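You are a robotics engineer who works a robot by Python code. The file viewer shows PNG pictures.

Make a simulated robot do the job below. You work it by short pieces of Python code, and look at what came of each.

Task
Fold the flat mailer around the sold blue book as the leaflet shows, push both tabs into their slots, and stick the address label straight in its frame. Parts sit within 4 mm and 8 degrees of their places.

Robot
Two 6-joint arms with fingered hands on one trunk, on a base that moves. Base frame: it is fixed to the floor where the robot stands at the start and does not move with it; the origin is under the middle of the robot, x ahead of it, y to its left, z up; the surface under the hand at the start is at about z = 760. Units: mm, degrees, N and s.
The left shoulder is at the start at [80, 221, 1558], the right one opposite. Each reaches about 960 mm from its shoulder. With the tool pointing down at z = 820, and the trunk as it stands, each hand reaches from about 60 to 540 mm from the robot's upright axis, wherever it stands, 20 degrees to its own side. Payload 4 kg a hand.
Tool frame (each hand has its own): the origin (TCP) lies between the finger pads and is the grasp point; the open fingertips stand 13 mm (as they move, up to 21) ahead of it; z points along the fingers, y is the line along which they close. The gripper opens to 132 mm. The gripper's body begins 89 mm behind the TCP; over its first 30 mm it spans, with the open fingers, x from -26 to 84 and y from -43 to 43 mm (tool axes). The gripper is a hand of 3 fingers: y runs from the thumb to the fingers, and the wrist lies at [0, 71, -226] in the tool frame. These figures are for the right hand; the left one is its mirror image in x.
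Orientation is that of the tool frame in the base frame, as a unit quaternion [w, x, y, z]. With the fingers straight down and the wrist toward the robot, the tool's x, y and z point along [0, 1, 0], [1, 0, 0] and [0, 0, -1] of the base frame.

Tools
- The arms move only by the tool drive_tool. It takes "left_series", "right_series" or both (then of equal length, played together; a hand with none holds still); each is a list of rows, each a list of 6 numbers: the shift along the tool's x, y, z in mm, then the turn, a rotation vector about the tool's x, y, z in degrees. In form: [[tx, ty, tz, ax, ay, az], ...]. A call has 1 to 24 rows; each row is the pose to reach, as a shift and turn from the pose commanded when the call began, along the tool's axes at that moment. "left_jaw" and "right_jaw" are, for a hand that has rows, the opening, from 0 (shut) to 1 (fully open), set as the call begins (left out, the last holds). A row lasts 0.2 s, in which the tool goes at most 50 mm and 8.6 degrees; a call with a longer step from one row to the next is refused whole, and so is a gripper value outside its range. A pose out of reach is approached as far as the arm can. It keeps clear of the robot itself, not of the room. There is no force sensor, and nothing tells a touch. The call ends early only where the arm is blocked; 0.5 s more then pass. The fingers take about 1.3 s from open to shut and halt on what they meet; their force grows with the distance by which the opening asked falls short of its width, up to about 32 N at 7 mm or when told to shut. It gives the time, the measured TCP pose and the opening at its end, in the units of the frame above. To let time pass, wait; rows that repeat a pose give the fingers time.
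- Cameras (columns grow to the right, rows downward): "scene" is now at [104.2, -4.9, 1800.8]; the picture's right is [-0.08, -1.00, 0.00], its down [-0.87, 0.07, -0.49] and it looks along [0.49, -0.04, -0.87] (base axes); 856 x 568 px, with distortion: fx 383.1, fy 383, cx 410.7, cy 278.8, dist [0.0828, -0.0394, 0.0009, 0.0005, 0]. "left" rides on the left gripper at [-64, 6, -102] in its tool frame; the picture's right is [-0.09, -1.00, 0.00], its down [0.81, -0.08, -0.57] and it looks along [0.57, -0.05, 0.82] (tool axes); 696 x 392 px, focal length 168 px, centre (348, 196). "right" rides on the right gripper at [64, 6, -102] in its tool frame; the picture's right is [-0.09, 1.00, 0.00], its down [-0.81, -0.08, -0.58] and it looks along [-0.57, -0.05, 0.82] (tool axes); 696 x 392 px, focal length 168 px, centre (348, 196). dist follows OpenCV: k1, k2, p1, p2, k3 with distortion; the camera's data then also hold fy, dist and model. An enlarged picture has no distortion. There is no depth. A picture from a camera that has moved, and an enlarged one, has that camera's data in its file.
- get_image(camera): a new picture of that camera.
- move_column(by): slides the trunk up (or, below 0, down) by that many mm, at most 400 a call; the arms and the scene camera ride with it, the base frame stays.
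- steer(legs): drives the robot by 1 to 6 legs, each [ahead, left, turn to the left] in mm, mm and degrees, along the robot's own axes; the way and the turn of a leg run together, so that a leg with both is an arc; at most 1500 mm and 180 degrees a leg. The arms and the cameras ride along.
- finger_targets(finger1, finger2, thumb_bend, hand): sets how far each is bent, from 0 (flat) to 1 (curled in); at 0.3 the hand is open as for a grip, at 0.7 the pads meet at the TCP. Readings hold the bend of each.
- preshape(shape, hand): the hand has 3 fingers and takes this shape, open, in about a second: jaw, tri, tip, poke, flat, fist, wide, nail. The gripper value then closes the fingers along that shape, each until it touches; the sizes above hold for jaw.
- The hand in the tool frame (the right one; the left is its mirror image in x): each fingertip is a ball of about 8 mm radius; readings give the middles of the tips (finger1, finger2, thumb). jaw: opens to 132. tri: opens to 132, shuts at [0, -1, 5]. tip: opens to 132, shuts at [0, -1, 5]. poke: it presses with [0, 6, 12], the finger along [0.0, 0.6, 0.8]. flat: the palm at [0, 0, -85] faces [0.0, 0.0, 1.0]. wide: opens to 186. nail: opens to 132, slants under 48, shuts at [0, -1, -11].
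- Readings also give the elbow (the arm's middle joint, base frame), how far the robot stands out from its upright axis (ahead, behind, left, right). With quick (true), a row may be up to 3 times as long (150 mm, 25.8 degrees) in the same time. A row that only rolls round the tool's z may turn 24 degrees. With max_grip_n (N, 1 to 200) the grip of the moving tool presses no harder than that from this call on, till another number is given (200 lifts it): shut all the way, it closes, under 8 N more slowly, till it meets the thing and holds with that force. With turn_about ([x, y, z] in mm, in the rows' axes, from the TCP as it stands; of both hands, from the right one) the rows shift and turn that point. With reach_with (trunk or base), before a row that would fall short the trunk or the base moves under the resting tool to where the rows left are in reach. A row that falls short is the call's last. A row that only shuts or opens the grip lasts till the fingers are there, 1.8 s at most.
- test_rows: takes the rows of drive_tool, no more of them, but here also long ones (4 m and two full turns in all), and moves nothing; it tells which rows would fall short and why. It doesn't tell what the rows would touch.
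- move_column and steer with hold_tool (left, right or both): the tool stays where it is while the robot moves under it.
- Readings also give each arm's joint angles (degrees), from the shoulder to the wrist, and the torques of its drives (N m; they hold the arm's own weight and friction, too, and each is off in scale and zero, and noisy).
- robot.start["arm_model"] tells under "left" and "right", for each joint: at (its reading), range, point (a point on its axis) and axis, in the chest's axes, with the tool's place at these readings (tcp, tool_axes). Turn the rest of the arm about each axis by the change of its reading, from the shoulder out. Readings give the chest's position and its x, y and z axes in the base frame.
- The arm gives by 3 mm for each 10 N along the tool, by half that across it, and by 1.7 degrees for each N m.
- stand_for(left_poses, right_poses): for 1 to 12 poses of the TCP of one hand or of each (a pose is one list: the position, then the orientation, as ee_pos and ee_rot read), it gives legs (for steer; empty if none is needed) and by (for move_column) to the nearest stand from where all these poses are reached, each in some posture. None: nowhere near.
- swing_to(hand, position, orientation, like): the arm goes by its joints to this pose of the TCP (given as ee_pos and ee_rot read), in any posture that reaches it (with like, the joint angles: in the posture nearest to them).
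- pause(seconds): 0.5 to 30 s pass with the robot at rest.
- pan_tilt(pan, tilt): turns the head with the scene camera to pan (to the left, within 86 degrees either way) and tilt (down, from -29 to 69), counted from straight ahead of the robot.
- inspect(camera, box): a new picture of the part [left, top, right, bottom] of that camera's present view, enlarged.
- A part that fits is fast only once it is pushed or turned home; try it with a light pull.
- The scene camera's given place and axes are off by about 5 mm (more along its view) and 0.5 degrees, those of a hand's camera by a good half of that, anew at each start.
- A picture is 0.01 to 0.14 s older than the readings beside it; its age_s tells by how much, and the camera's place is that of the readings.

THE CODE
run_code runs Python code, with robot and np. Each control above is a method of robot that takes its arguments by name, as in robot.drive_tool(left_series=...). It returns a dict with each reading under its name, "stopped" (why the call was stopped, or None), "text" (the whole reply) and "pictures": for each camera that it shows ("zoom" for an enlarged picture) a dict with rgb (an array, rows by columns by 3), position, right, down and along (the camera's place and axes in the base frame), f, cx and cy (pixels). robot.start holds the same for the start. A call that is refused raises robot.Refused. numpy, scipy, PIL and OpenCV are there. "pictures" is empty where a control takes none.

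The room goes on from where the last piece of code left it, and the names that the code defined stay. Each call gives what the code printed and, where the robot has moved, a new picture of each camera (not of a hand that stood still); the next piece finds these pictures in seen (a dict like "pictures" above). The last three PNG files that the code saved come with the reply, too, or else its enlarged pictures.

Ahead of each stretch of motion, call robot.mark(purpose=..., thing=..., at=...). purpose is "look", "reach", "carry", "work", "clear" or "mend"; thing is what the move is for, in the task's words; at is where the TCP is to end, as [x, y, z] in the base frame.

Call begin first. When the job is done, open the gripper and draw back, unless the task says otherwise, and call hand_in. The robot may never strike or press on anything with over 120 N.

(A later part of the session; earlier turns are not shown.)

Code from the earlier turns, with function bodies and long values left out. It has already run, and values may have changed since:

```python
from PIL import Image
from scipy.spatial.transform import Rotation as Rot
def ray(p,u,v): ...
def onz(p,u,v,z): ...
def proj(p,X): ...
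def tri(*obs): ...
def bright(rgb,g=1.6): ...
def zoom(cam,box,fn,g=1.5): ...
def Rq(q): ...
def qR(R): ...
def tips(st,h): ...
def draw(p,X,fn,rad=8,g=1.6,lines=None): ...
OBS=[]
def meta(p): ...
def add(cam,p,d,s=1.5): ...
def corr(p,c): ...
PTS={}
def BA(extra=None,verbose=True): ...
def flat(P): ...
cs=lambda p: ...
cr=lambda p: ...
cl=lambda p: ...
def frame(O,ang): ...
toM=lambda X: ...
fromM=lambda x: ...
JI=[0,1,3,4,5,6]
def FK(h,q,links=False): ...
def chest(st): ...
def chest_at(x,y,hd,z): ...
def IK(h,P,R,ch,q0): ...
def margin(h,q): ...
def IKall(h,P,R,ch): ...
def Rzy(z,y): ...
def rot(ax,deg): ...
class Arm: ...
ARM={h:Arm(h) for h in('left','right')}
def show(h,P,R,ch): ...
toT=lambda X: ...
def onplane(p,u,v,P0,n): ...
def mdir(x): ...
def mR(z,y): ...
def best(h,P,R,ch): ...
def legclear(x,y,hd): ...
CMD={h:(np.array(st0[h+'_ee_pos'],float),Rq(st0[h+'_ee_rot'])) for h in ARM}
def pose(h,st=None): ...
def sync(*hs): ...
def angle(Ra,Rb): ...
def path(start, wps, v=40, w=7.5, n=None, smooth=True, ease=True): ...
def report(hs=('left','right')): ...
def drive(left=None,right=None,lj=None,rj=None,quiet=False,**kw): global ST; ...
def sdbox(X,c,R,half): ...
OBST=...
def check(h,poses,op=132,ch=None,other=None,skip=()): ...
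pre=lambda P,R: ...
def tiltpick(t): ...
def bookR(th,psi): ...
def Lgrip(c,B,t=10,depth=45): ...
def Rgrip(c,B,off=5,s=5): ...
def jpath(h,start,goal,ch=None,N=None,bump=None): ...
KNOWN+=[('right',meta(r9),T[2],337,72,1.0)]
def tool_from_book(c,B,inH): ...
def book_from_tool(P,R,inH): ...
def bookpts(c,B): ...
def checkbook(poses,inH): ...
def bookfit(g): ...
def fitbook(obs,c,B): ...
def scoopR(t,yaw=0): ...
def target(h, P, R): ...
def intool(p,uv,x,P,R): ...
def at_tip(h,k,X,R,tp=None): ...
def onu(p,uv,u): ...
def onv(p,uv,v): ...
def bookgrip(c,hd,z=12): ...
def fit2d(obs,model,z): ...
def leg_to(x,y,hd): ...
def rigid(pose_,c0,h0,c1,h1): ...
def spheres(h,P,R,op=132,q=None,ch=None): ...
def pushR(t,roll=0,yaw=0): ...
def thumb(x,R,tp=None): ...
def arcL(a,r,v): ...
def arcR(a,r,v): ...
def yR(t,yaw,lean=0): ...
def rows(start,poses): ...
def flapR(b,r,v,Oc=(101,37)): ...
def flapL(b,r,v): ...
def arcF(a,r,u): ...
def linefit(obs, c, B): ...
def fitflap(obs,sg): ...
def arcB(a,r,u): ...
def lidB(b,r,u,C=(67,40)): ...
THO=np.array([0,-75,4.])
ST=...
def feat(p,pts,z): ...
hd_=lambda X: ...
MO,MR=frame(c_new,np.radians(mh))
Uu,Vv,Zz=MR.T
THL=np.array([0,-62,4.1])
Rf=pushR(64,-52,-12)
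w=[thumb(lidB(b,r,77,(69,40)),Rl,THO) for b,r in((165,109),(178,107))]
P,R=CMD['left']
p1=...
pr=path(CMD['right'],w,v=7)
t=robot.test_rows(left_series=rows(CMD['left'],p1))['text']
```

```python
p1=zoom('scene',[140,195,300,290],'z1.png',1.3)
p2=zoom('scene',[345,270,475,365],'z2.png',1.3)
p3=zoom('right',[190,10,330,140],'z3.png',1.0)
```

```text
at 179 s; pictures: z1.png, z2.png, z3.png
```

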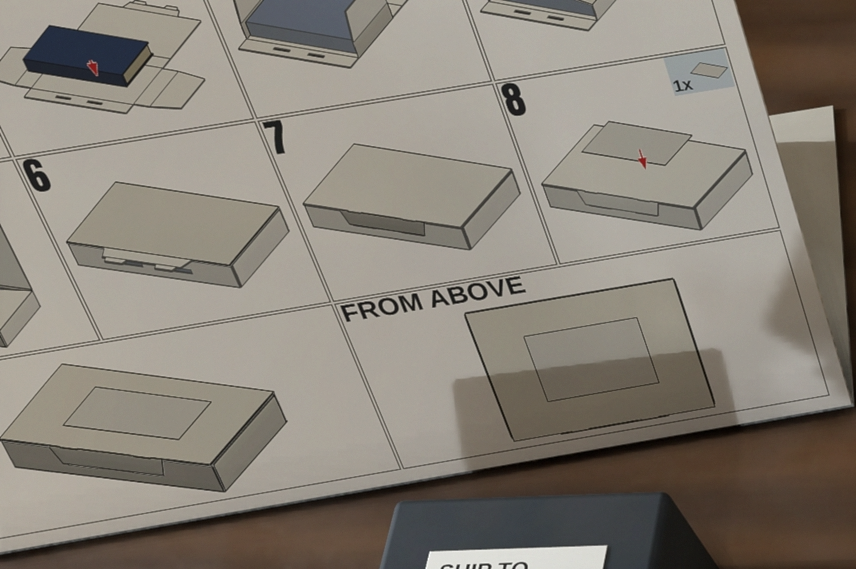

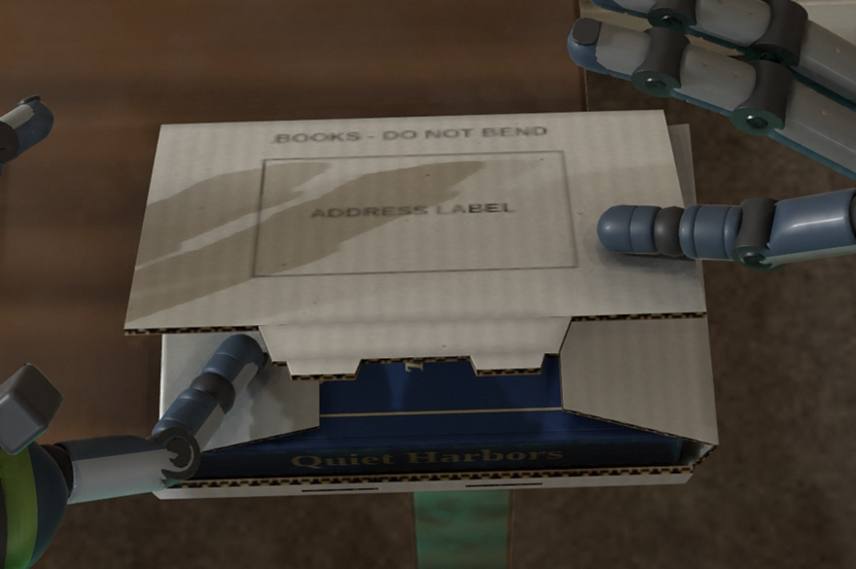

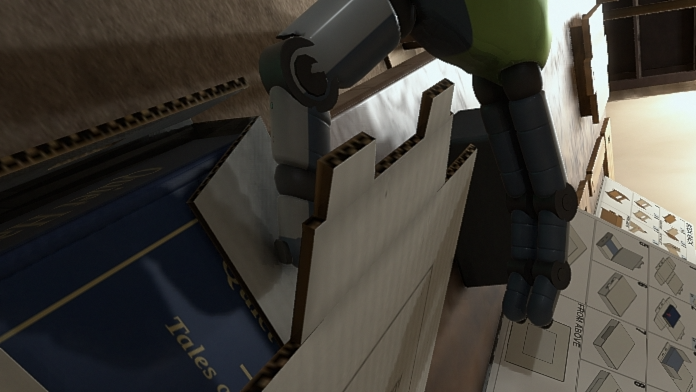

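```python
print(ST['trunk travel left (down, up)'],ST['stands out'],ST['robot x, y, heading'],ST['chest position'])
c0=chest(ST)
def chz(z): return np.array([c0[0][0],c0[0][1],z]),c0[1]
def sol(h,P,R,ch):
    s=[q for q in ARM[h].ik(P,R,ch) if q[5]<0]
    return (round(ARM[h].marg(s[0])),np.round(s[0][JI]).astype(int).tolist()) if s else None
for z in (1390,1470,1520,1560):
    print('z',z)
    for t,yw in ((68,70),(68,85),(60,80)):
        print('  R',t,yw,sol('right',*thumb([5,-18,49.5],yR(t,yw),THO),chz(z)))
    for t,ro,yw in ((70,0,-15),(80,0,-25),(90,0,-30),(90,30,-35),(90,45,-45),(100,20,-40)):
        R=rot(Zz,yw)@scoopR(t); R=R@Rot.from_euler('z',ro,degrees=True).as_matrix()
        tp=np.array([0,-24,4.])
        P,_=thumb([33,-102,27],R,tp)
        print('  L',t,ro,yw,sol('left',P,R,chz(z)),'cam',toM(P+R@[-64,6,-102]).round(),'wrist',toM(P+R@[0,71,-226]).round())
```

```text
[-641.0, 199.0] [533.0, 290.0, 322.0, 355.0] [-114.2, -22.9, -18.0] [-112.5, -22.9, 1390.7]
z 1390
  R 68 70 (29, [-9, -6, 105, 25, -86, -61])
  R 68 85 (22, [-7, 0, 99, 27, -93, -76])
  R 60 80 (21, [-12, 0, 102, 19, -94, -66])
  L 70 0 -15 (44, [-60, -18, 103, -23, -65, 52]) cam [  72. -205.   91.] wrist [ -15. -279.  195.]
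  L 80 0 -25 (43, [-57, -23, 100, -29, -46, 47]) cam [  49. -219.   75.] wrist [ -56. -292.  160.]
  L 90 0 -30 (41, [-55, -25, 95, -42, -30, 56]) cam [  35. -226.   57.] wrist [ -82. -301.  122.]
  L 90 30 -35 (44, [-63, -22, 91, -63, -47, 51]) cam [  30. -229.   21.] wrist [ -60. -318.  109.]
  L 90 45 -45 (43, [-58, -23, 88, -76, -40, 44]) cam [   5. -224.    3.] wrist [ -82. -312.   94.]
  L 100 20 -40 None cam [ -87. -136.    2.] wrist [-128. -243. -101.]
z 1470
  R 68 70 (42, [-9, -5, 91, 26, -73, -67])
  R 68 85 (34, [-7, 1, 84, 28, -81, -82])
  R 60 80 (33, [-12, 0, 89, 19, -82, -70])
  L 70 0 -15 (47, [-60, -14, 86, -26, -53, 58]) cam [  72. -205.   91.] wrist [ -15. -279.  195.]
  L 80 0 -25 (48, [-57, -18, 82, -37, -35, 58]) cam [  49. -219.   75.] wrist [ -56. -292.  160.]
  L 90 0 -30 (48, [-55, -18, 74, -65, -22, 81]) cam [  35. -226.   57.] wrist [ -82. -301.  122.]
  L 90 30 -35 (44, [-63, -15, 69, -77, -42, 70]) cam [  30. -229.   21.] wrist [ -60. -318.  109.]
  L 90 45 -45 (49, [-58, -15, 66, -94, -39, 67]) cam [   5. -224.    3.] wrist [ -82. -312.   94.]
  L 100 20 -40 None cam [ -87. -136.    2.] wrist [-128. -243. -101.]
z 1520
  R 68 70 (49, [-9, -3, 80, 27, -66, -71])
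  R 68 85 (42, [-7, 3, 73, 29, -73, -87])
  R 60 80 (41, [-12, 2, 78, 19, -74, -73])
  L 70 0 -15 (47, [-60, -10, 73, -30, -45, 64]) cam [  72. -205.   91.] wrist [ -15. -279.  195.]
  L 80 0 -25 (50, [-57, -13, 68, -47, -28, 70]) cam [  49. -219.   75.] wrist [ -56. -292.  160.]
  L 90 0 -30 (52, [-55, -11, 57, -92, -20, 109]) cam [  35. -226.   57.] wrist [ -82. -301.  122.]
  L 90 30 -35 (44, [-63, -7, 50, -90, -40, 87]) cam [  30. -229.   21.] wrist [ -60. -318.  109.]
  L 90 45 -45 (43, [-58, -6, 45, -108, -41, 86]) cam [   5. -224.    3.] wrist [ -82. -312.   94.]
  L 100 20 -40 None cam [ -87. -136.    2.] wrist [-128. -243. -101.]
z 1560
  R 68 70 (56, [-9, 0, 70, 29, -59, -75])
  R 68 85 (49, [-7, 6, 62, 30, -66, -91])
  R 60 80 (49, [-12, 4, 68, 20, -66, -76])
  L 70 0 -15 (47, [-60, -6, 60, -35, -38, 71]) cam [  72. -205.   91.] wrist [ -15. -279.  195.]
  L 80 0 -25 (50, [-57, -7, 53, -62, -23, 87]) cam [  49. -219.   75.] wrist [ -56. -292.  160.]
  L 90 0 -30 (31, [-55, -2, 36, -121, -23, 141]) cam [  35. -226.   57.] wrist [ -82. -301.  122.]
  L 90 30 -35 (16, [-63, 7, 18, -109, -43, 114]) cam [  30. -229.   21.] wrist [ -60. -318.  109.]
  L 90 45 -45 None cam [   5. -224.    3.] wrist [ -82. -312.   94.]
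  L 100 20 -40 None cam [ -87. -136.    2.] wrist [-128. -243. -101.]
at 179 s; pictures: none, as the robot has not moved
```

```python
robot.mark(purpose='work',thing='mailer lid',at=pose('right')[0].tolist())
b4={h:pose(h) for h in ('left','right')}
ST=robot.move_column(by=90,hold_tool='both')
print(ST['text'][:300])
report()
for h in b4: print(h,(pose(h)[0]-b4[h][0])@MR,angle(pose(h)[1],b4[h][1]))
def hR(t,roll,yaw): return rot(Zz,yaw)@rot(Uu,t-90)@mR([0,1,0],[0,0,1])@Rot.from_euler('z',roll,degrees=True).as_matrix()
print(angle(hR(70,0,-15),yR(70,-15)))
tp=np.array([0,-24,4.])
for t,ro,yw in ((70,0,-15),(80,15,-30),(85,30,-35),(90,30,-35),(90,45,-45),(85,40,-40)):
    out=[]
    for x in ([-33,-112,50],[-33,-105,25],[33,-112,50],[33,-105,25],[0,-85,28]):
        g=thumb(x,hR(t,ro,yw),tp)
        r=robot.test_rows(left_series=rows(CMD['left'],[thumb([-135,-85,70],Rf,THL),g]))['text']
        out.append(r[:5] if r.startswith('every') else r[:110])
    print(t,ro,yw,out)
```

```text
time_s: 181.2
left_ee_pos: [373.9, -78.8, 839.9]
left_ee_rot: [0.599, 0.533, 0.591, -0.091]
left_grip_width: 106.5
left_shape: jaw
left_bend: [0.38, 0.38, 0.38]
left_fingertips: [[-11.2, 61.0, 4.8], [12.1, 60.7, 5.3], [-0.2, -62.3, 4.8]]
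left_joint angles: [8.4, -11.9, 0.0, 79.4, 61.3, -70.7, -31.2]
left M [-107.8   -2.5   79.9] err(M) [ 2.6 -0.9  3.5] ang 1.6 w 106.5 q [8, -12, 79, 61, -71, -31]
right M [ 75.1 -23.4 181.4] err(M) [-0.5 -2.   0.4] ang 0.2 w 130.6 q [13, -8, 93, 45, -82, -90]
t 181.2 stopped None chest [-113.0, -23.1, 1479.5]
left [ 0.1 -0.1 -0.1] 0.11410088081345462
right [ 0.2  0.2 -0.5] 0.0
1.5507192466411434e-14
70 0 -15 ['every', 'every', 'every', 'every', 'every']
80 15 -30 ['every', 'every', 'every', 'every', 'every']
85 30 -35 ["left hand would fall short: row 2 (row 2: the arm would meet the robot's body; short by 142.0 mm and 73.0 degr", 'every', 'every', 'every', 'every']
90 30 -35 ["left hand would fall short: row 2 (row 2: the arm would meet the robot's body; short by 144.0 mm and 74.0 degr", "left hand would fall short: row 2 (row 2: the arm would meet the robot's body; short by 144.0 mm and 72.0 degr", 'every', 'every', 'every']
90 45 -45 ["left hand would fall short: row 2 (row 2: the arm would meet the robot's body; short by 146.0 mm and 86.0 degr", "left hand would fall short: row 2 (row 2: the arm would meet the robot's body; short by 147.0 mm and 85.0 degr", 'every', 'every', 'every']
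85 40 -40 ["left hand would fall short: row 2 (row 2: the arm would meet the robot's body; short by 146.0 mm and 82.0 degr", 'every', 'every', 'every', 'every']
at 181 s; pictures: scene
```

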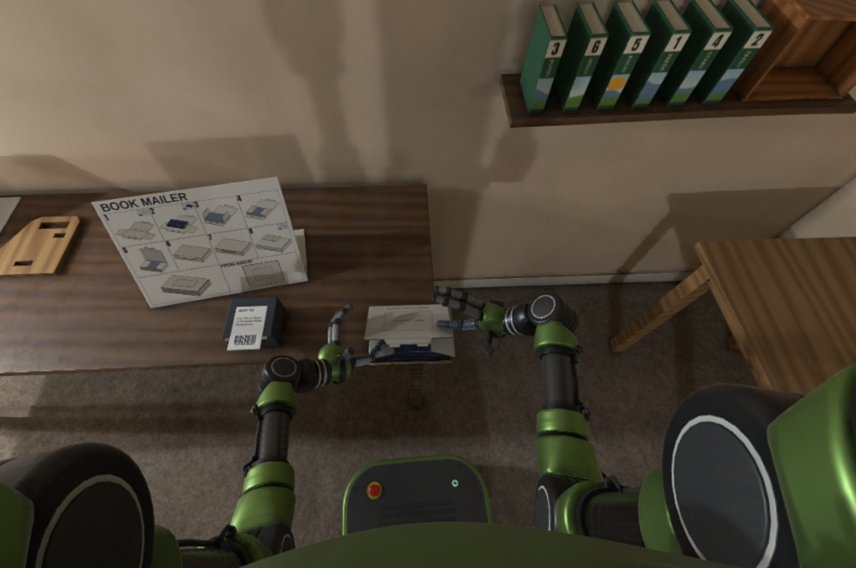

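```python
for k in ('lflap','rflap'): OBST.pop(k,None)
print(OBST['book'])
Rh=yR(68,80)
tR=toM(CMD['right'][0]+CMD['right'][1]@THO); print('right thumb cmd',tR)
tL=toM(CMD['left'][0]+CMD['left'][1]@THL); print('left thumb cmd',tL)
def lidC(b,r,u): return lidB(b,r,u,(72,40))
pR1=path(CMD['right'],[thumb([45,-13,101],yR(74,77),THO),thumb(lidC(150,92,8),Rh,THO)],v=22,w=6)
pL1=path(CMD['left'],[thumb([-79,-44,57],Rf,THL),thumb([-93,-68,60],Rf,THL),thumb([-108,-98,62],pushR(66,-45,-14),THL)],v=24)
print(len(pR1),len(pL1))
Rp=hR(85,35,-38); TP=np.array([0,-24.5,4.])
print(angle(Rf,Rp))
gL=thumb([-42,-140,56],Rp,TP)
pL2=jpath('left',pL1[-1],gL)
pR2=path(pR1[-1],[thumb(lidC(b,92,8),Rh,THO) for b in (160,170,178)],v=10,n=len(pL2))
# rows tested as one chain
print(robot.test_rows(right_series=rows(CMD['right'],pR1+pR2[::2]+[pR2[-1]]))['text'][:300])
print(robot.test_rows(left_series=rows(CMD['left'],pL1+pL2))['text'][:300],len(pL1+pL2))
check('right',pR1+pR2,132,other=([CMD['left']]*len(pR1)+pL2,105)); check('left',pL1,105); check('left',pL2,33,other=(pR2,132))
for P,R in pL2: print(toM(P+R@TP).round(),toM(P+R@THL).round(),toM(P+R@[12,24,5]).round(),toM(P+R@[-12,24,5]).round())
print(lidC(178,92,8))
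```

```text
(array([ 344.8, -182.7,  779. ]), array([[-0.3,  1. ,  0. ],
       [-1. , -0.3,  0. ],
       [ 0. ,  0. ,  1. ]]), array([100. ,  64. ,  14.5]))
right thumb cmd [ 78.  -22.2 106. ]
left thumb cmd [-71. -34.  41.]
6 5
91.40887867062142
every row is in reach
right fingertips at the last pose, as now bent (base frame): [[338.0, -128.0, 953.0], [359.0, -139.0, 952.0], [323.0, -185.0, 815.0]]
every row is in reach
left fingertips at the last pose, as now bent (base frame): [[179.0, -143.0, 879.0], [196.0, -132.0, 892.0], [239.0, -89.0, 785.0]] 22
right 23 rows; margin (31, 5, [-7, 1, 91, 27, -84, -75]) jump 5 end [-7, -1, 86, 27, -78, -78] {'book': (13, 22, 10), 'hand': (71, 22, (19, 0)), 'table': (46, 22, 10)}
left 5 rows; margin (40, 2, [15, -18, 87, 58, -75, -33]) jump 5 end [17, -23, 94, 53, -75, -35] {'table': (44, 0, 10), 'book': (10, 0, 10)}
left 17 rows; margin (37, 14, [-52, -29, 86, -60, -42, 47]) jump 8 end [-60, -29, 85, -71, -40, 56] {'table': (42, 3, 0), 'book': (32, 2, 5), 'hand': (92, 16, (0, 19))}
[-126.  -88.   69.] [-108. -110.   44.] [-158.  -57.   92.] [-140.  -60.  108.]
[-124. -105.   40.] [-109. -129.   15.] [-152.  -71.   64.] [-133.  -74.   78.]
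[-124. -120.   15.] [-113. -146.  -10.] [-149.  -84.   40.] [-128.  -87.   52.]
[-132. -135.   -8.] [-124. -162.  -33.] [-152.  -98.   19.] [-130. -101.   28.]
[-142. -145.  -25.] [-138. -173.  -50.] [-158. -107.    4.] [-135. -111.   11.]
[-154. -152.  -38.] [-154. -179.  -64.] [-165. -114.   -7.] [-141. -118.   -3.]
[-163. -154.  -41.] [-168. -180.  -67.] [-169. -116.   -8.] [-146. -122.   -7.]
[-172. -150.  -41.] [-180. -174.  -69.] [-172. -115.   -6.] [-149. -121.   -8.]
[-175. -144.  -39.] [-187. -165.  -68.] [-170. -112.   -2.] [-147. -119.   -6.]
[-172. -135.  -30.] [-188. -152.  -59.] [-162. -106.   10.] [-141. -115.    4.]
[-163. -128.  -18.] [-182. -142.  -48.] [-150. -105.   24.] [-129. -114.   15.]
[-148. -121.   -5.] [-169. -130.  -35.] [-132. -103.   39.] [-112. -113.   29.]
[-130. -116.    9.] [-151. -121.  -21.] [-111. -104.   54.] [ -93. -114.   43.]
[-106. -118.   24.] [-127. -117.   -7.] [ -87. -112.   69.] [ -69. -123.   57.]
[ -81. -123.   37.] [-102. -118.    7.] [ -62. -122.   84.] [ -46. -134.   71.]
[ -55. -134.   50.] [ -74. -124.   20.] [ -37. -138.   97.] [ -21. -151.   83.]
[ -42. -140.   56.] [ -61. -129.   25.] [ -25. -147.  102.] [ -10. -160.   89.]
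[8, np.float64(-19.542611873678048), np.float64(54.703748207349705)]
at 181 s; pictures: scene
```

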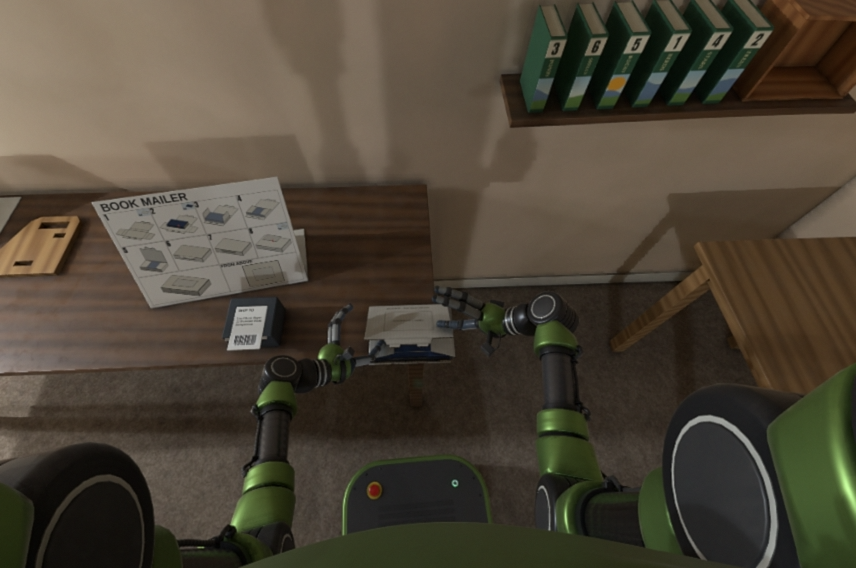

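```python
def tpath(h,start,wps,tp,**kw):
    # path in which the tip tp (not the TCP) follows the waypoints; wps: (xM,R)
    s=(start[0]+start[1]@tp,start[1]); n=kw.pop('n',None)
    while True:
        o=path(s,[(fromM(w[0]),w[1])+tuple(w[2:]) for w in wps],n=n,**kw); o=[(P-R@tp,R) for P,R in o]; al=[start]+o
        if all(np.linalg.norm(a[0]-b[0])<49 for a,b in zip(al,al[1:])): return o
        n=len(o)+1
def ok(h,poses,start=None):
    r=robot.test_rows(**{h+'_series':rows(start or CMD[h],poses)})['text']; return True if r.startswith('every') else r[:260]
print(toM(pL1[-1][0]+pL1[-1][1]@TP))
for name,wps in {'a':[([-42,-140,56],Rp)],
                 'b':[([-85,-112,75],hR(72,-5,-25)),([-42,-135,58],Rp)],
                 'c':[([-75,-110,80],hR(68,-10,-15)),([-40,-130,58],Rp)]}.items():
    p=tpath('left',pL1[-1],wps,TP,v=40,w=7.5)
    print(name,len(p),ok('left',pL1+p)); check('left',p,33,other=(pR2,132))
for t,ro,yw in ((85,35,-38),(85,35,-30),(85,30,-25),(82,25,-25),(88,40,-30)):
    R=hR(t,ro,yw)
    print(t,ro,yw,[ok('left',pL1+tpath('left',pL1[-1],[([-75,-110,80],hR(68,-10,-15)),(x,R)],TP,v=40,w=7.9)[:19]) for x in([-40,-130,58],[-33,-115,25])],toM(thumb([0,-92,27],R,TP)[0]+R@[-64,6,-102]))
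```

```text
[-127.9  -77.4   86.3]
a 13 True
left 13 rows; margin (34, 8, [-33, -32, 94, -22, -19, 12]) jump 28 end [-60, -29, 85, -71, -40, 56] {'book': (45, 3, 10), 'hand': (98, 12, (0, 19)), 'table': (79, 3, 10)}
b 13 True
left 13 rows; margin (33, 5, [-26, -33, 103, 5, -39, 2]) jump 16 end [-58, -29, 86, -71, -39, 54] {'book': (48, 2, 10), 'hand': (95, 12, (0, 19))}
c 14 True
left 14 rows; margin (35, 4, [-32, -31, 106, 1, -45, 24]) jump 20 end [-56, -28, 86, -71, -38, 53] {'book': (48, 1, 10), 'hand': (89, 10, (5, 19))}
85 35 -38 [True, True] [ -10.5 -219.1   24.6]
85 35 -30 [True, True] [   7.2 -219.3   24.6]
85 30 -25 [True, True] [  19.2 -218.    30.7]
82 25 -25 [True, True] [  19.9 -217.    42.3]
88 40 -30 [True, True] [   6.2 -218.6   12.9]
at 181 s; pictures: scene
```

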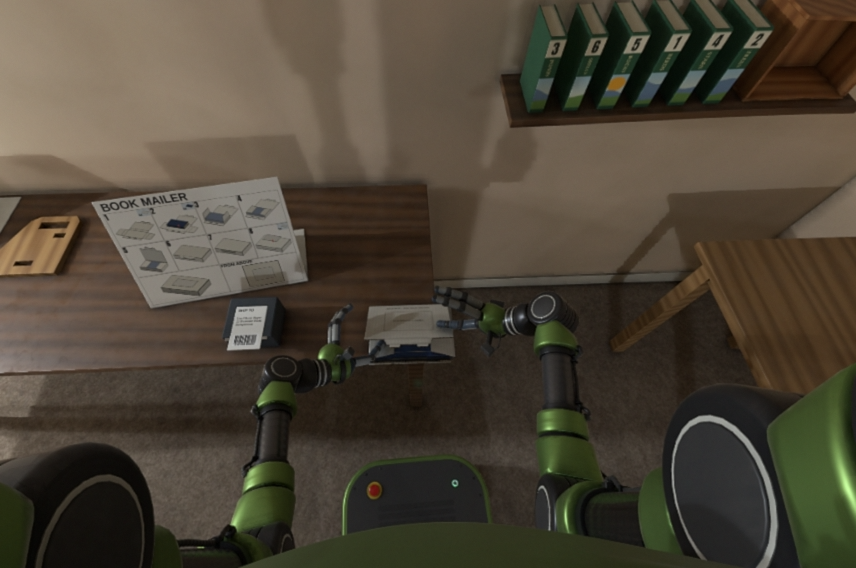

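```python
Rp=hR(88,40,-32)
pL2=tpath('left',pL1[-1],[([-92,-120,72],hR(72,-5,-23)),([-42,-138,58],Rp)],TP,v=40,w=7.5)
pR2=path(pR1[-1],[thumb(lidC(b,92,8),Rh,THO) for b in (160,170,178.5)],v=10,n=9)
assert ok('left',pL1+pL2) is True
robot.mark(purpose='work',thing='mailer lid',at=pR1[-1][0].tolist())
drive(right=pR1)
robot.mark(purpose='clear',thing='left side flap',at=pL1[-1][0].tolist())
drive(left=pL1)
assert not ST['stopped']
robot.mark(purpose='work',thing='mailer lid',at=pR2[-1][0].tolist())
drive(left=pL2,right=pR2,lj=0.25)
print(toM(tips(ST,'left')),toM(tips(ST,'right')))
p2=zoom('scene',[355,285,475,375],'z2.png',1.3)
```

```text
right M [-14.5   1.6 167.7] err(M) [ 1.6 -0.7  0.7] ang 0.5 w 132.9 q [-7, 0, 93, 27, -84, -75]
t 182.9 stopped None chest [-112.5, -23.2, 1479.5]
left M [-142.5  -64.4  102.2] err(M) [ 0.3  2.8 -1. ] ang 0.2 w 104.9 q [17, -23, 95, 53, -75, -36]
t 184.5 stopped None chest [-111.6, -22.7, 1479.1]
left M [ -30.1 -148.2   75.5] err(M) [ 0.4  0.9 -1.4] ang 0.4 w 31.6 q [-73, -25, 81, -72, -58, 66]
right M [-17.4 -16.1 124.2] err(M) [-1.4 -0.7 -0.7] ang 0.3 w 131.9 q [-7, -2, 87, 27, -78, -77]
t 188.3 stopped None chest [-111.8, -22.3, 1479.1]
[[  -5.5 -155.8   85.8]
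 [ -20.8 -145.8  101.6]
 [ -41.6 -136.3   56. ]] [[-51.4 -21.6 190.9]
 [-47.4   2.  190.8]
 [  6.8 -20.3  53.5]]
at 188 s; pictures: scene, right, left, z2.png
```

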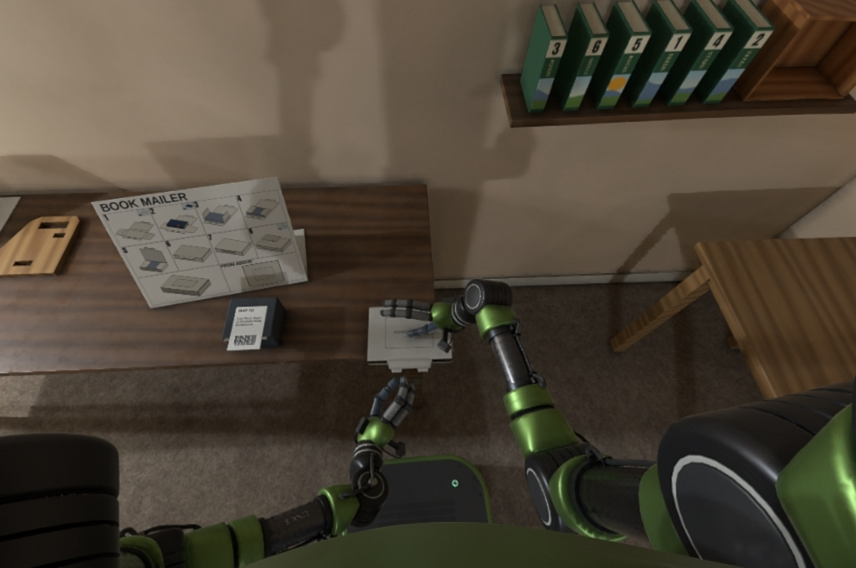

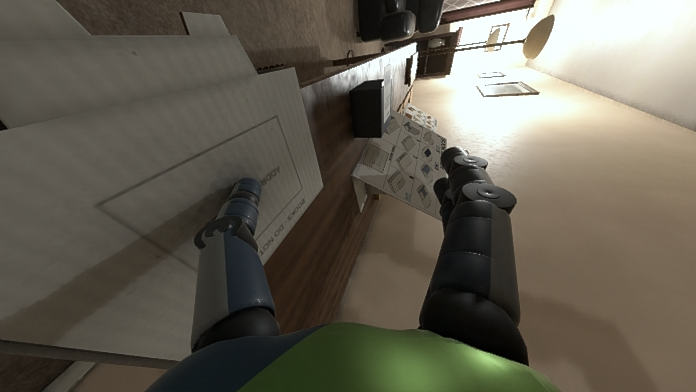

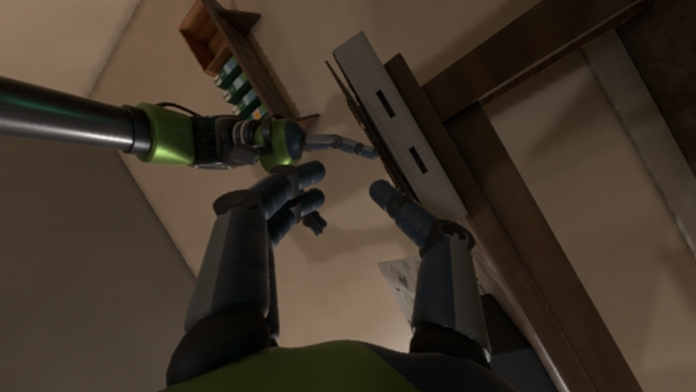

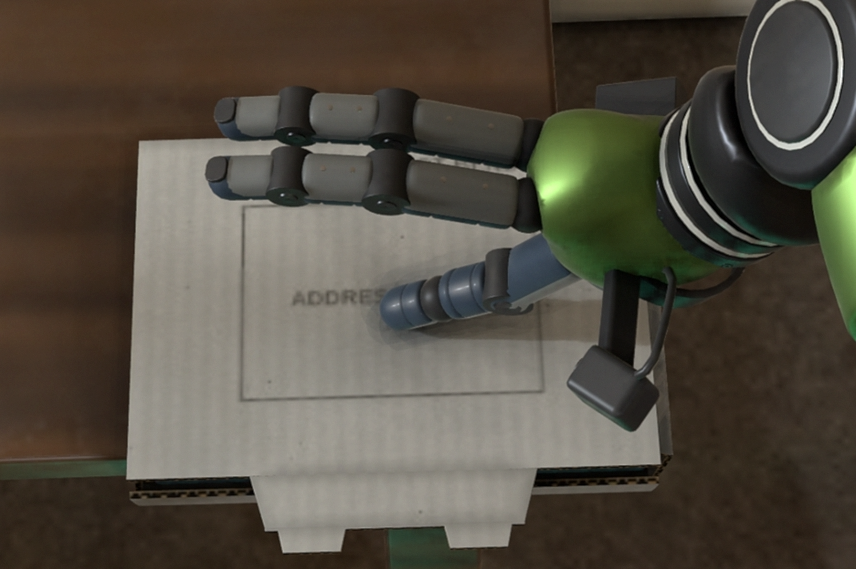

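```python
import cv2
CAL={'scene':cs,'left':cl,'right':cr}
def view(cam,cM,half,fn,g=1.6,W=1000,H=640,up=None):
    # upright, enlarged view round the point cM (M frame); half = half width in mm; returns a calibrated virtual camera
    p0=CAL[cam](robot.get_image(camera=cam)['pictures'][cam]); C=fromM(cM); o=np.array(p0['position']); d=C-o; D=np.linalg.norm(d); d/=D
    upv=np.array(up if up is not None else (Vv if cam=='scene' else Zz),float); r=np.cross(d,upv); r/=np.linalg.norm(r); dn=np.cross(d,r)
    cs_=[C+r*a*half+dn*b*half*H/W for a in(-1,1) for b in(-1,1)]; uv=proj(p0,cs_); h_,w_=p0['rgb'].shape[:2]
    box=[int(max(0,uv[:,0].min())),int(max(0,uv[:,1].min())),int(min(w_,uv[:,0].max()+1)),int(min(h_,uv[:,1].max()+1))]
    z=CAL[cam](robot.inspect(camera=cam,box=box)['pictures']['zoom']); f=W/2/half*D
    V=dict(position=np.array(z['position']),right=r,down=dn,along=d,f=f,cx=W/2,cy=H/2)
    xs,ys=np.meshgrid((np.arange(W)-W/2)/f,(np.arange(H)-H/2)/f); X=V['position']+(xs[...,None]*r+ys[...,None]*dn+d).reshape(-1,3)*100
    m=proj(z,X).reshape(H,W,2).astype(np.float32)
    V['rgb']=cv2.remap(z['rgb'],m[...,0],m[...,1],cv2.INTER_CUBIC); Image.fromarray(bright(V['rgb'],g)).save(fn); return V
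vL=view('left',[0,-85,28],120,'a.png',2.2)
vS=view('scene',[0,-20,40],150,'b.png',1.3)
vR=view('right',[0,-80,42],70,'c.png',1.8,up=Vv)
print(toM(vL['position']),toM(vR['position']),toM(vS['position']))
```

```text
Traceback (most recent call last):
  File "code126", line 15, in <module>
    vL=view('left',[0,-85,28],120,'a.png',2.2)
  File "code126", line 6, in view
    p0=CAL[cam](robot.get_image(camera=cam)['pictures'][cam]); C=fromM(cM); o=np.array(p0['position']); d=C-o; D=np.linalg.norm(d); d/=D
  File "code11", line 1, in <lambda>
    cs=lambda p:corr(p,'scene'); cr=lambda p:corr(p,'right'); cl=lambda p:corr(p,'left')
                                                                          ~~~~^^^^^^^^^^
  File "code10", line 12, in corr
    B=A@Rot.from_rotvec(np.radians(x[:3])).as_matrix()
                                   ~^^^^
TypeError: 'function' object is not subscriptable
at 188 s; pictures: none, as the robot has not moved
```

```python
CAL={c:np.zeros(6) for c in('scene','left','right')}
print(len(OBS),len(KNOWN))
oldPTS={k:v.copy() for k,v in PTS.items()}
_=BA(flat)
print(max(np.linalg.norm(PTS[k]-oldPTS[k]) for k in oldPTS))
CF={'scene':cs,'left':cl,'right':cr}
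def view(cam,cM,half,fn,g=1.6,W=1000,H=640,up=None):
    p0=CF[cam](robot.get_image(camera=cam)['pictures'][cam]); C=fromM(cM); o=np.array(p0['position']); d=C-o; D=np.linalg.norm(d); d/=D
    upv=np.array(up if up is not None else (Vv if cam=='scene' else Zz),float); r=np.cross(d,upv); r/=np.linalg.norm(r); dn=np.cross(d,r)
    cs_=[C+r*a*half+dn*b*half*H/W for a in(-1,1) for b in(-1,1)]; uv=proj(p0,cs_); h_,w_=p0['rgb'].shape[:2]
    box=[int(max(0,uv[:,0].min())),int(max(0,uv[:,1].min())),int(min(w_,uv[:,0].max()+1)),int(min(h_,uv[:,1].max()+1))]
    z=CF[cam](robot.inspect(camera=cam,box=box)['pictures']['zoom']); f=W/2/half*D
    V=dict(position=np.array(z['position']),right=r,down=dn,along=d,f=f,cx=W/2,cy=H/2)
    xs,ys=np.meshgrid((np.arange(W)-W/2)/f,(np.arange(H)-H/2)/f); X=V['position']+(xs[...,None]*r+ys[...,None]*dn+d).reshape(-1,3)*100
    m=proj(z,X).reshape(H,W,2).astype(np.float32)
    V['rgb']=cv2.remap(z['rgb'],m[...,0],m[...,1],cv2.INTER_CUBIC); Image.fromarray(bright(V['rgb'],g)).save(fn); return V
vL=view('left',[0,-85,28],120,'a.png',2.2)
vS=view('scene',[0,-20,40],150,'b.png',1.3)
vR=view('right',[0,-80,42],70,'c.png',1.8,up=Vv)
print(toM(vL['position']),toM(vR['position']),toM(vS['position']))
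```

```text
144 9
{'scene': [0.58, -0.71, 0.25, -3.05, -2.67, -2.33], 'left': [0.16, -0.03, -0.04, -0.06, -2.26, -1.6], 'right': [0.02, -0.09, -0.52, 1.33, 2.64, -0.24]} cost 30.951568923893674
bad [('scene', 'fr_BL', array([-1.3,  0.3])), ('left', 'bkbFR', array([-0.9, -1. ])), ('right', 'Lf_b', array([-1. ,  0.7])), ('left', 'fr_BL', array([-1.4, -0.7])), ('scene', 'm2_TS', array([-0.7,  1.1])), ('scene', 'known', array([1.2, 0.7])), ('left', 'known', array([0.9, 0.9])), ('left', 'known', array([1.3, 0.3]))]
1.1605382397111128e-05
[ -36.8 -264.2   41.1] [ 62.8 -92.1 171.6] [ -15.6 -383.7  964.4]
at 188 s; pictures: a.png, b.png, c.png
```

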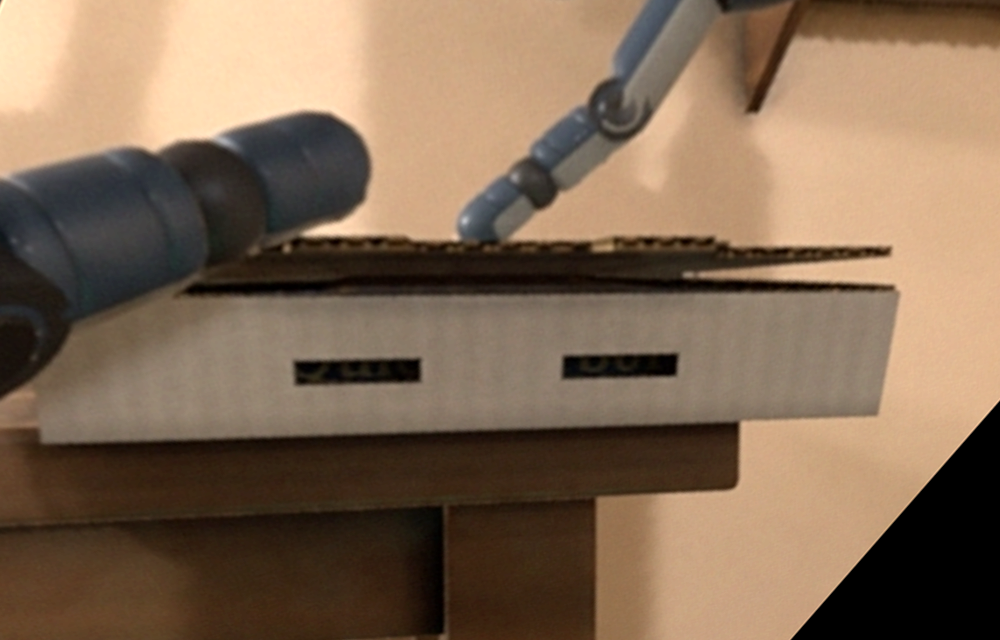

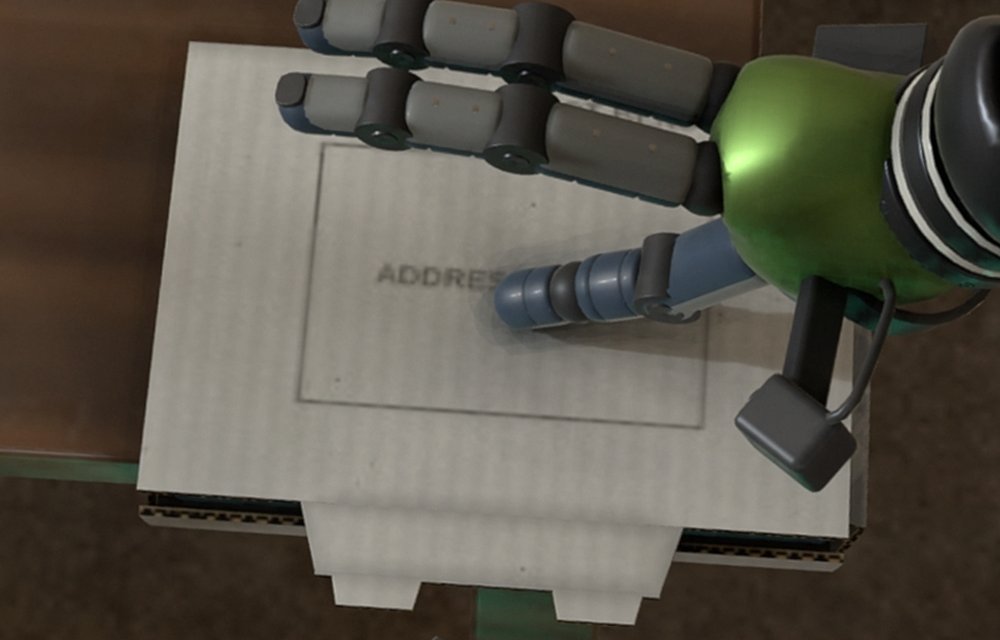

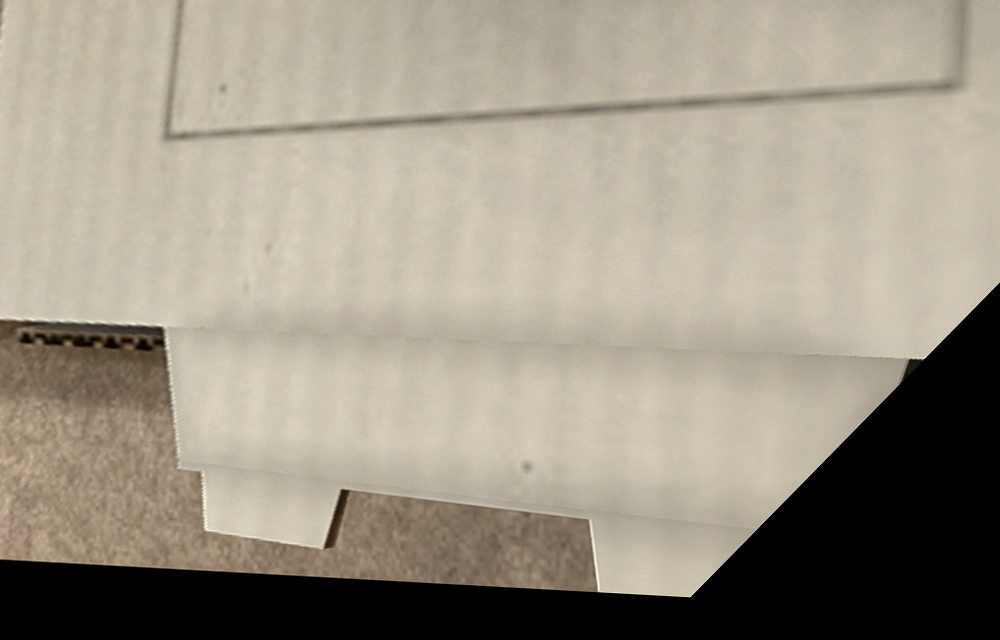

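```python
vR2=view('right',[-15,-102,50],42,'c.png',1.8,up=Vv)
vL2=view('left',[20,-88,32],55,'a.png',2.4)
vS2=view('scene',[0,-95,45],70,'b.png',1.3)
```

```text
at 188 s; pictures: c.png, a.png, b.png
```

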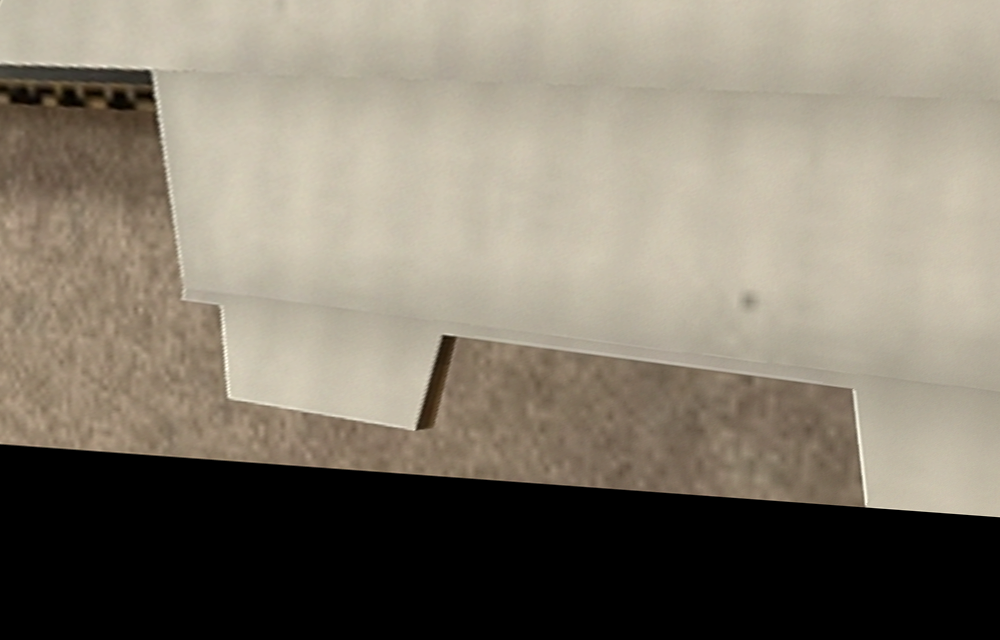

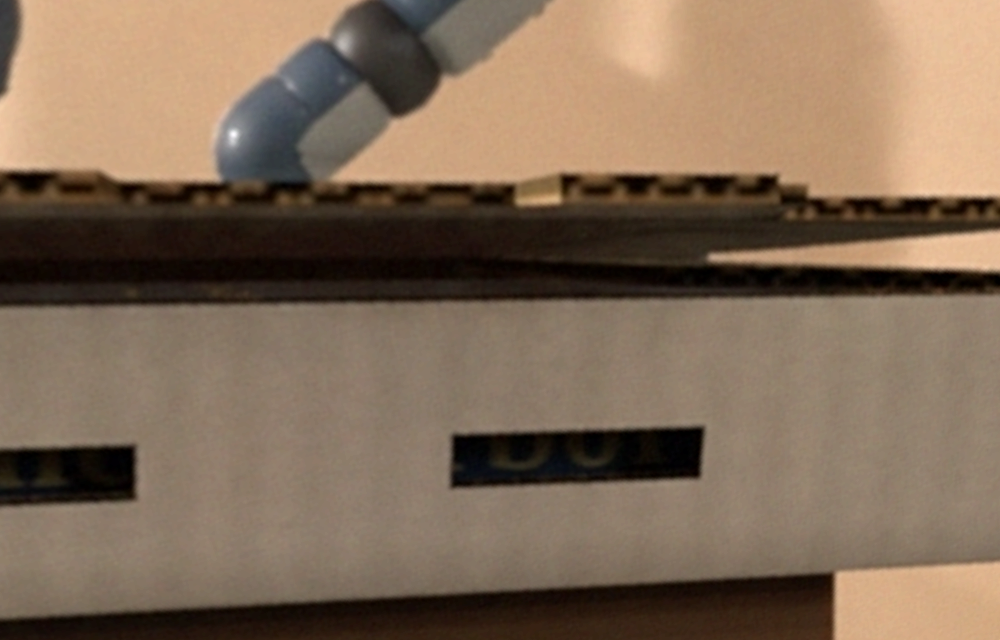

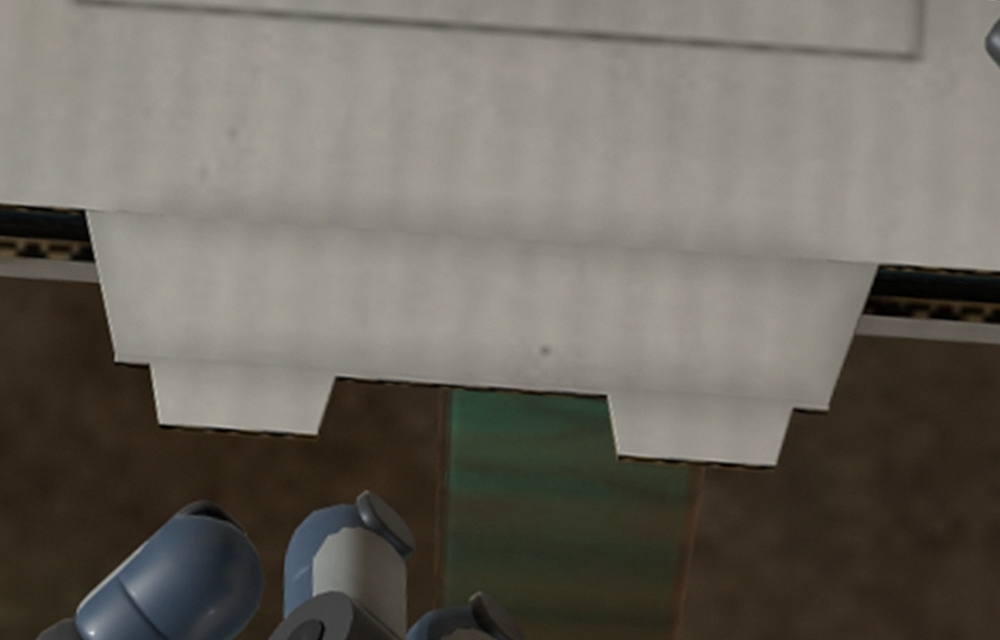

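```python
def T3(*o):
    X,e=tri(*o); return toM(X),e
F={}
F['lidFR']=T3((vS,849,538),(vL,891,246))
F['stripRootL']=T3((vS2,86,209),(vR2,151,69))
F['stripEndL']=T3((vS2,116,360),(vR2,182,299))
F['tabL_tipL']=T3((vS2,160,424),(vR2,228,399))
F['tabL_tipR']=T3((vS2,317,433),(vR2,414,430),(vL2,101,172))
F['tabL_rootR']=T3((vS2,335,376),(vR2,443,335),(vL2,119,181))
F['tabR_rootL']=T3((vS2,607,393),(vR2,854,390),(vL2,515,184))
F['tabR_tipL']=T3((vS2,618,456),(vL2,560,175))
F['tabR_tipR']=T3((vS2,776,464),(vL2,778,175))
F['stripEndR']=T3((vS2,828,409),(vL2,807,185))
F['wallTR']=T3((vS,843,561),(vL,899,292))
F['frameFL']=T3((vS,300,400),(vR,167,136))
F['frameFR']=T3((vS,702,426),(vR,959,84))
for k,v in F.items(): print(k,v)
for uv in ((190,41),(137,488),(849,538)): print([toM(onz(vS,*uv,760+z)) for z in (42,47)])
print('thumb',toM(tips(ST,'right'))[2])
```

```text
lidFR (array([101.7, -90.1,  46.1]), [0.3, 0.3])
stripRootL (array([-58.2, -79.2,  46.2]), [0.1, 0.1])
stripEndL (array([ -53.6, -101.7,   47.1]), [0.1, 0.1])
tabL_tipL (array([ -47.3, -111. ,   47.6]), [0.2, 0.2])
tabL_tipR (array([ -25.3, -112.3,   47.1]), [0.2, 0.5, 0.7])
tabL_rootR (array([ -22.8, -103.8,   46.5]), [0.2, 0.3, 0.5])
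tabR_rootL (array([  15.1, -106.3,   46.5]), [0.4, 0.2, 0.5])
tabR_tipL (array([  16.7, -115.4,   46.9]), [0.3, 0.3])
tabR_tipR (array([  38.6, -116.6,   47.1]), [0.4, 0.4])
stripEndR (array([  46.1, -108.4,   46.5]), [0.5, 0.5])
wallTR (array([101.4, -93.7,  34.4]), [0.6, 0.6])
frameFL (array([-59.1, -47.8,  45.5]), [0.1, 0.1])
frameFR (array([ 59.6, -55. ,  44.2]), [0.1, 0.1])
[array([-95.9,  71.2,  42. ]), array([-95.4,  68.8,  47. ])]
[array([-106.4,  -74.4,   42. ]), array([-105.9,  -76. ,   47. ])]
[array([102. , -88.6,  42. ]), array([101.4, -90.2,  47. ])]
thumb [  6.8 -20.3  53.5]
at 188 s; pictures: none, as the robot has not moved
```

```python
fl,fr=fromM([-105.9,-76,46.2]),fromM([101.6,-90.1,46.1])
ang=np.arctan2(MR[1,1],MR[0,1])+np.radians(-3.85)
Vn=np.array([np.cos(ang),np.sin(ang),0])
Fb={k:fromM(v[0]) for k,v in F.items()}
MO,MR=frame((fl+fr)/2+Vn*76.2,ang); Uu,Vv=MR[:,0].copy(),MR[:,1].copy()
print(np.degrees(ang),MO,toT(MO))
for k,v in Fb.items(): print(k,toM(v))
OBST['book']=(fromM([0,0,21]),MR.copy(),np.array([105,76,21.]))
pts={'BR':(877,414),'BL':(41,444),'TR':(899,292),'sL_tl':(294,360),'sL_tr':(421,358),'sL_br':(421,381),'sL_bl':(294,385),'sR_tl':(563,356),'sR_tr':(678,353),'sR_br':(676,375),'sR_bl':(562,379)}
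W0=Fb['wallTR']
for lean in (10,14,18):
    n=mdir([0,np.cos(np.radians(lean)),np.sin(np.radians(lean))])
    print(lean,{k:toM(onplane(vL,*uv,W0,n)).round(1).tolist() for k,uv in pts.items()})
print('table edge top',[onv(vL,uv,v).round(1) for uv in ((738,423),) for v in (-45,-50,-55)], 'left', onv(vL,(20,428),-60))
print(toM(onz(vS,0,452,760)),toM(onz(vS,138,460,760)))
```

```text
-20.8000147464417 [ 337.3 -183.5  760. ] [46.7 74.3  0. ]
lidFR [104.1 -76.3  46.1]
stripRootL [-56.2 -76.1  46.2]
stripEndL [-50.1 -98.2  47.1]
tabL_tipL [ -43.2 -107.2   47.6]
tabL_tipR [ -21.1 -107.    47.1]
tabL_rootR [-19.2 -98.3  46.5]
tabR_rootL [ 18.8 -98.3  46.5]
tabR_tipL [  21.  -107.3   46.9]
tabR_tipR [  43.  -106.9   47.1]
stripEndR [ 49.8 -98.3  46.5]
wallTR [104.  -79.8  34.4]
frameFL [-59.2 -44.9  45.5]
frameFR [ 59.8 -44.1  44.2]
10 {'BR': [103.8, -74.1, 1.7], 'BL': [-103.4, -73.8, 0.2], 'TR': [104.8, -79.8, 34.3], 'sL_tl': [-46.1, -77.1, 19.0], 'sL_tr': [-16.6, -77.1, 19.0], 'sL_br': [-16.6, -76.1, 13.3], 'sL_bl': [-46.4, -76.1, 13.0], 'sR_tl': [18.0, -77.1, 19.0], 'sR_tr': [47.3, -77.2, 19.2], 'sR_br': [47.2, -76.2, 13.6], 'sR_bl': [18.0, -76.1, 13.1]}
14 {'BR': [105.5, -71.5, 1.2], 'BL': [-104.6, -71.2, -0.4], 'TR': [104.8, -79.8, 34.3], 'sL_tl': [-46.3, -76.0, 18.9], 'sL_tr': [-16.6, -76.0, 18.9], 'sL_br': [-16.6, -74.5, 13.1], 'sL_bl': [-46.6, -74.4, 12.7], 'sR_tl': [18.2, -75.9, 18.8], 'sR_tr': [47.7, -76.0, 19.1], 'sR_br': [47.8, -74.6, 13.3], 'sR_bl': [18.3, -74.5, 12.9]}
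18 {'BR': [107.4, -68.9, 0.6], 'BL': [-105.8, -68.3, -1.0], 'TR': [104.8, -79.8, 34.3], 'sL_tl': [-46.4, -74.7, 18.8], 'sL_tr': [-16.6, -74.7, 18.7], 'sL_br': [-16.5, -72.8, 12.8], 'sL_bl': [-46.8, -72.7, 12.5], 'sR_tl': [18.5, -74.7, 18.7], 'sR_tr': [48.2, -74.8, 19.0], 'sR_br': [48.5, -72.9, 13.1], 'sR_bl': [18.7, -72.8, 12.6]}
table edge top [array([ 78.7, -45. ,  -6. ]), array([ 76.3, -50. ,  -4.9]), array([ 74. , -55. ,  -3.8])] left [-114.1  -60.     1.3]
[-152.8  -52.2    0. ] [-110.3  -51.7    0. ]
at 188 s; pictures: none, as the robot has not moved
```

```python
P_,R_=pose('left'); pl=cl(seen['left']) if 'left' in seen else cl(robot.get_image(camera='left')['pictures']['left'])
for uv in ((381,192),(400,206),(440,236),(447,330)): print('op33',intool(pl,uv,0,P_,R_))
P0_,R0_=b4['left']; pl0=cl(pic_left)
for uv in ((428,194),(440,209),(472,252),(455,335)): print('op105',intool(pl0,uv,0,P0_,R0_))
print('right thumb',toM(tips(ST,'right'))[2],'left',toM(tips(ST,'left'))[2])
T70=np.array([0,-54.5,4.5])
for t,ro,yw in ((70,30,-32),(75,40,-35),(80,45,-38),(88,55,-40),(88,50,-35)):
    R=hR(t,ro,yw); out=[]
    for x in ([27,-108,52],[27,-100,22],[0,-86,27]):
        out.append(ok('left',tpath('left',CMD['left'],[(x,R)],T70)))
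    print(t,ro,yw,out,'cam',toM(thumb([0,-92,27],R,T70)[0]+R@[-64,6,-102]))
```

```text
op33 [ -0.  -24.4   3.6]
op33 [  0.  -34.9 -12. ]
op33 [ -0.  -51.3 -37. ]
op33 [ -0.  -33.6 -80.3]
op105 [  0.  -59.2   2.3]
op105 [ -0.  -60.4 -15.3]
op105 [  0.  -61.4 -49.1]
op105 [  0.  -34.  -83.2]
right thumb [  4.7 -12.9  53.5] left [ -35.7 -132.    56. ]
70 30 -32 [True, True, True] cam [  23.3 -216.4   82.6]
75 40 -35 [True, True, True] cam [  13.8 -225.6   59.6]
80 45 -38 [True, True, True] cam [   4.5 -229.2   43.1]
88 55 -40 [True, True, True] cam [  -2.7 -229.5   13. ]
88 50 -35 [True, True, True] cam [  10.4 -229.7   20.6]
at 188 s; pictures: scene
```

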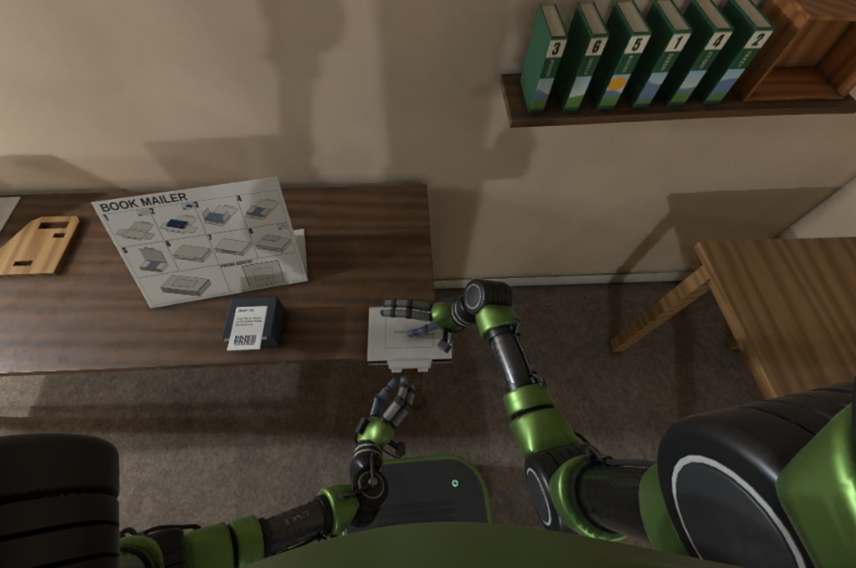

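```python
Rp=hR(85,50,-36); THL=np.array([0,-61.3,4.3])
print('start THL',toM(CMD['left'][0]+CMD['left'][1]@THL))
pL=tpath('left',CMD['left'],[([-25,-130,50],hR(87,44,-32)),([15,-120,58],Rp),([28,-109,55],Rp)],THL,v=20,n=8)
tR=toM(CMD['right'][0]+CMD['right'][1]@THO); print(tR)
pR=tpath('right',CMD['right'],[([tR[0],tR[1],43],CMD['right'][1])],THO,v=2,n=7)
assert ok('left',pL) is True
check('left',pL,105,other=(pR,132))
robot.mark(purpose='reach',thing='tabs',at=pL[-1][0].tolist())
drive(left=pL,right=pR,lj=0.8)
print(toM(tips(ST,'left'))[2],toM(tips(ST,'right'))[2],ST['right_fingertips'][2],ST['left_fingertips'][2])
vL=view('left',[25,-95,32],55,'a.png',2.4)
vR=view('right',[-10,-95,40],55,'c.png',1.8,up=Vv)
vS=view('scene',[0,-90,40],120,'b.png',1.3)
```

```text
start THL [ -57.2 -123.1   29.8]
[  5.9 -12.3  53.9]
left 8 rows; margin (31, 4, [-76, -22, 84, -70, -62, 51]) jump 3 end [-74, -18, 81, -71, -60, 47] {'table': (70, 7, 10), 'book': (26, 7, 10), 'hand': (49, 7, (0, 19))}
left M [  66.9 -135.8   93.2] err(M) [ 1.5  1.4 -1.4] ang 0.4 w 104.6 q [-75, -18, 80, -71, -61, 48]
right M [-16.1 -10.8 119.4] err(M) [ 2.3 -1.1  5.4] ang 0.8 w 131.4 q [-7, -2, 86, 27, -78, -78]
t 190.5 stopped None chest [-114.0, -23.3, 1478.3]
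[  29.2 -107.5   52.3] [  6.3 -13.5  50. ] [0.0, -72.7, 6.0] [-0.4, -62.3, 4.2]
at 191 s; pictures: scene, right, left, a.png, c.png, b.png
```

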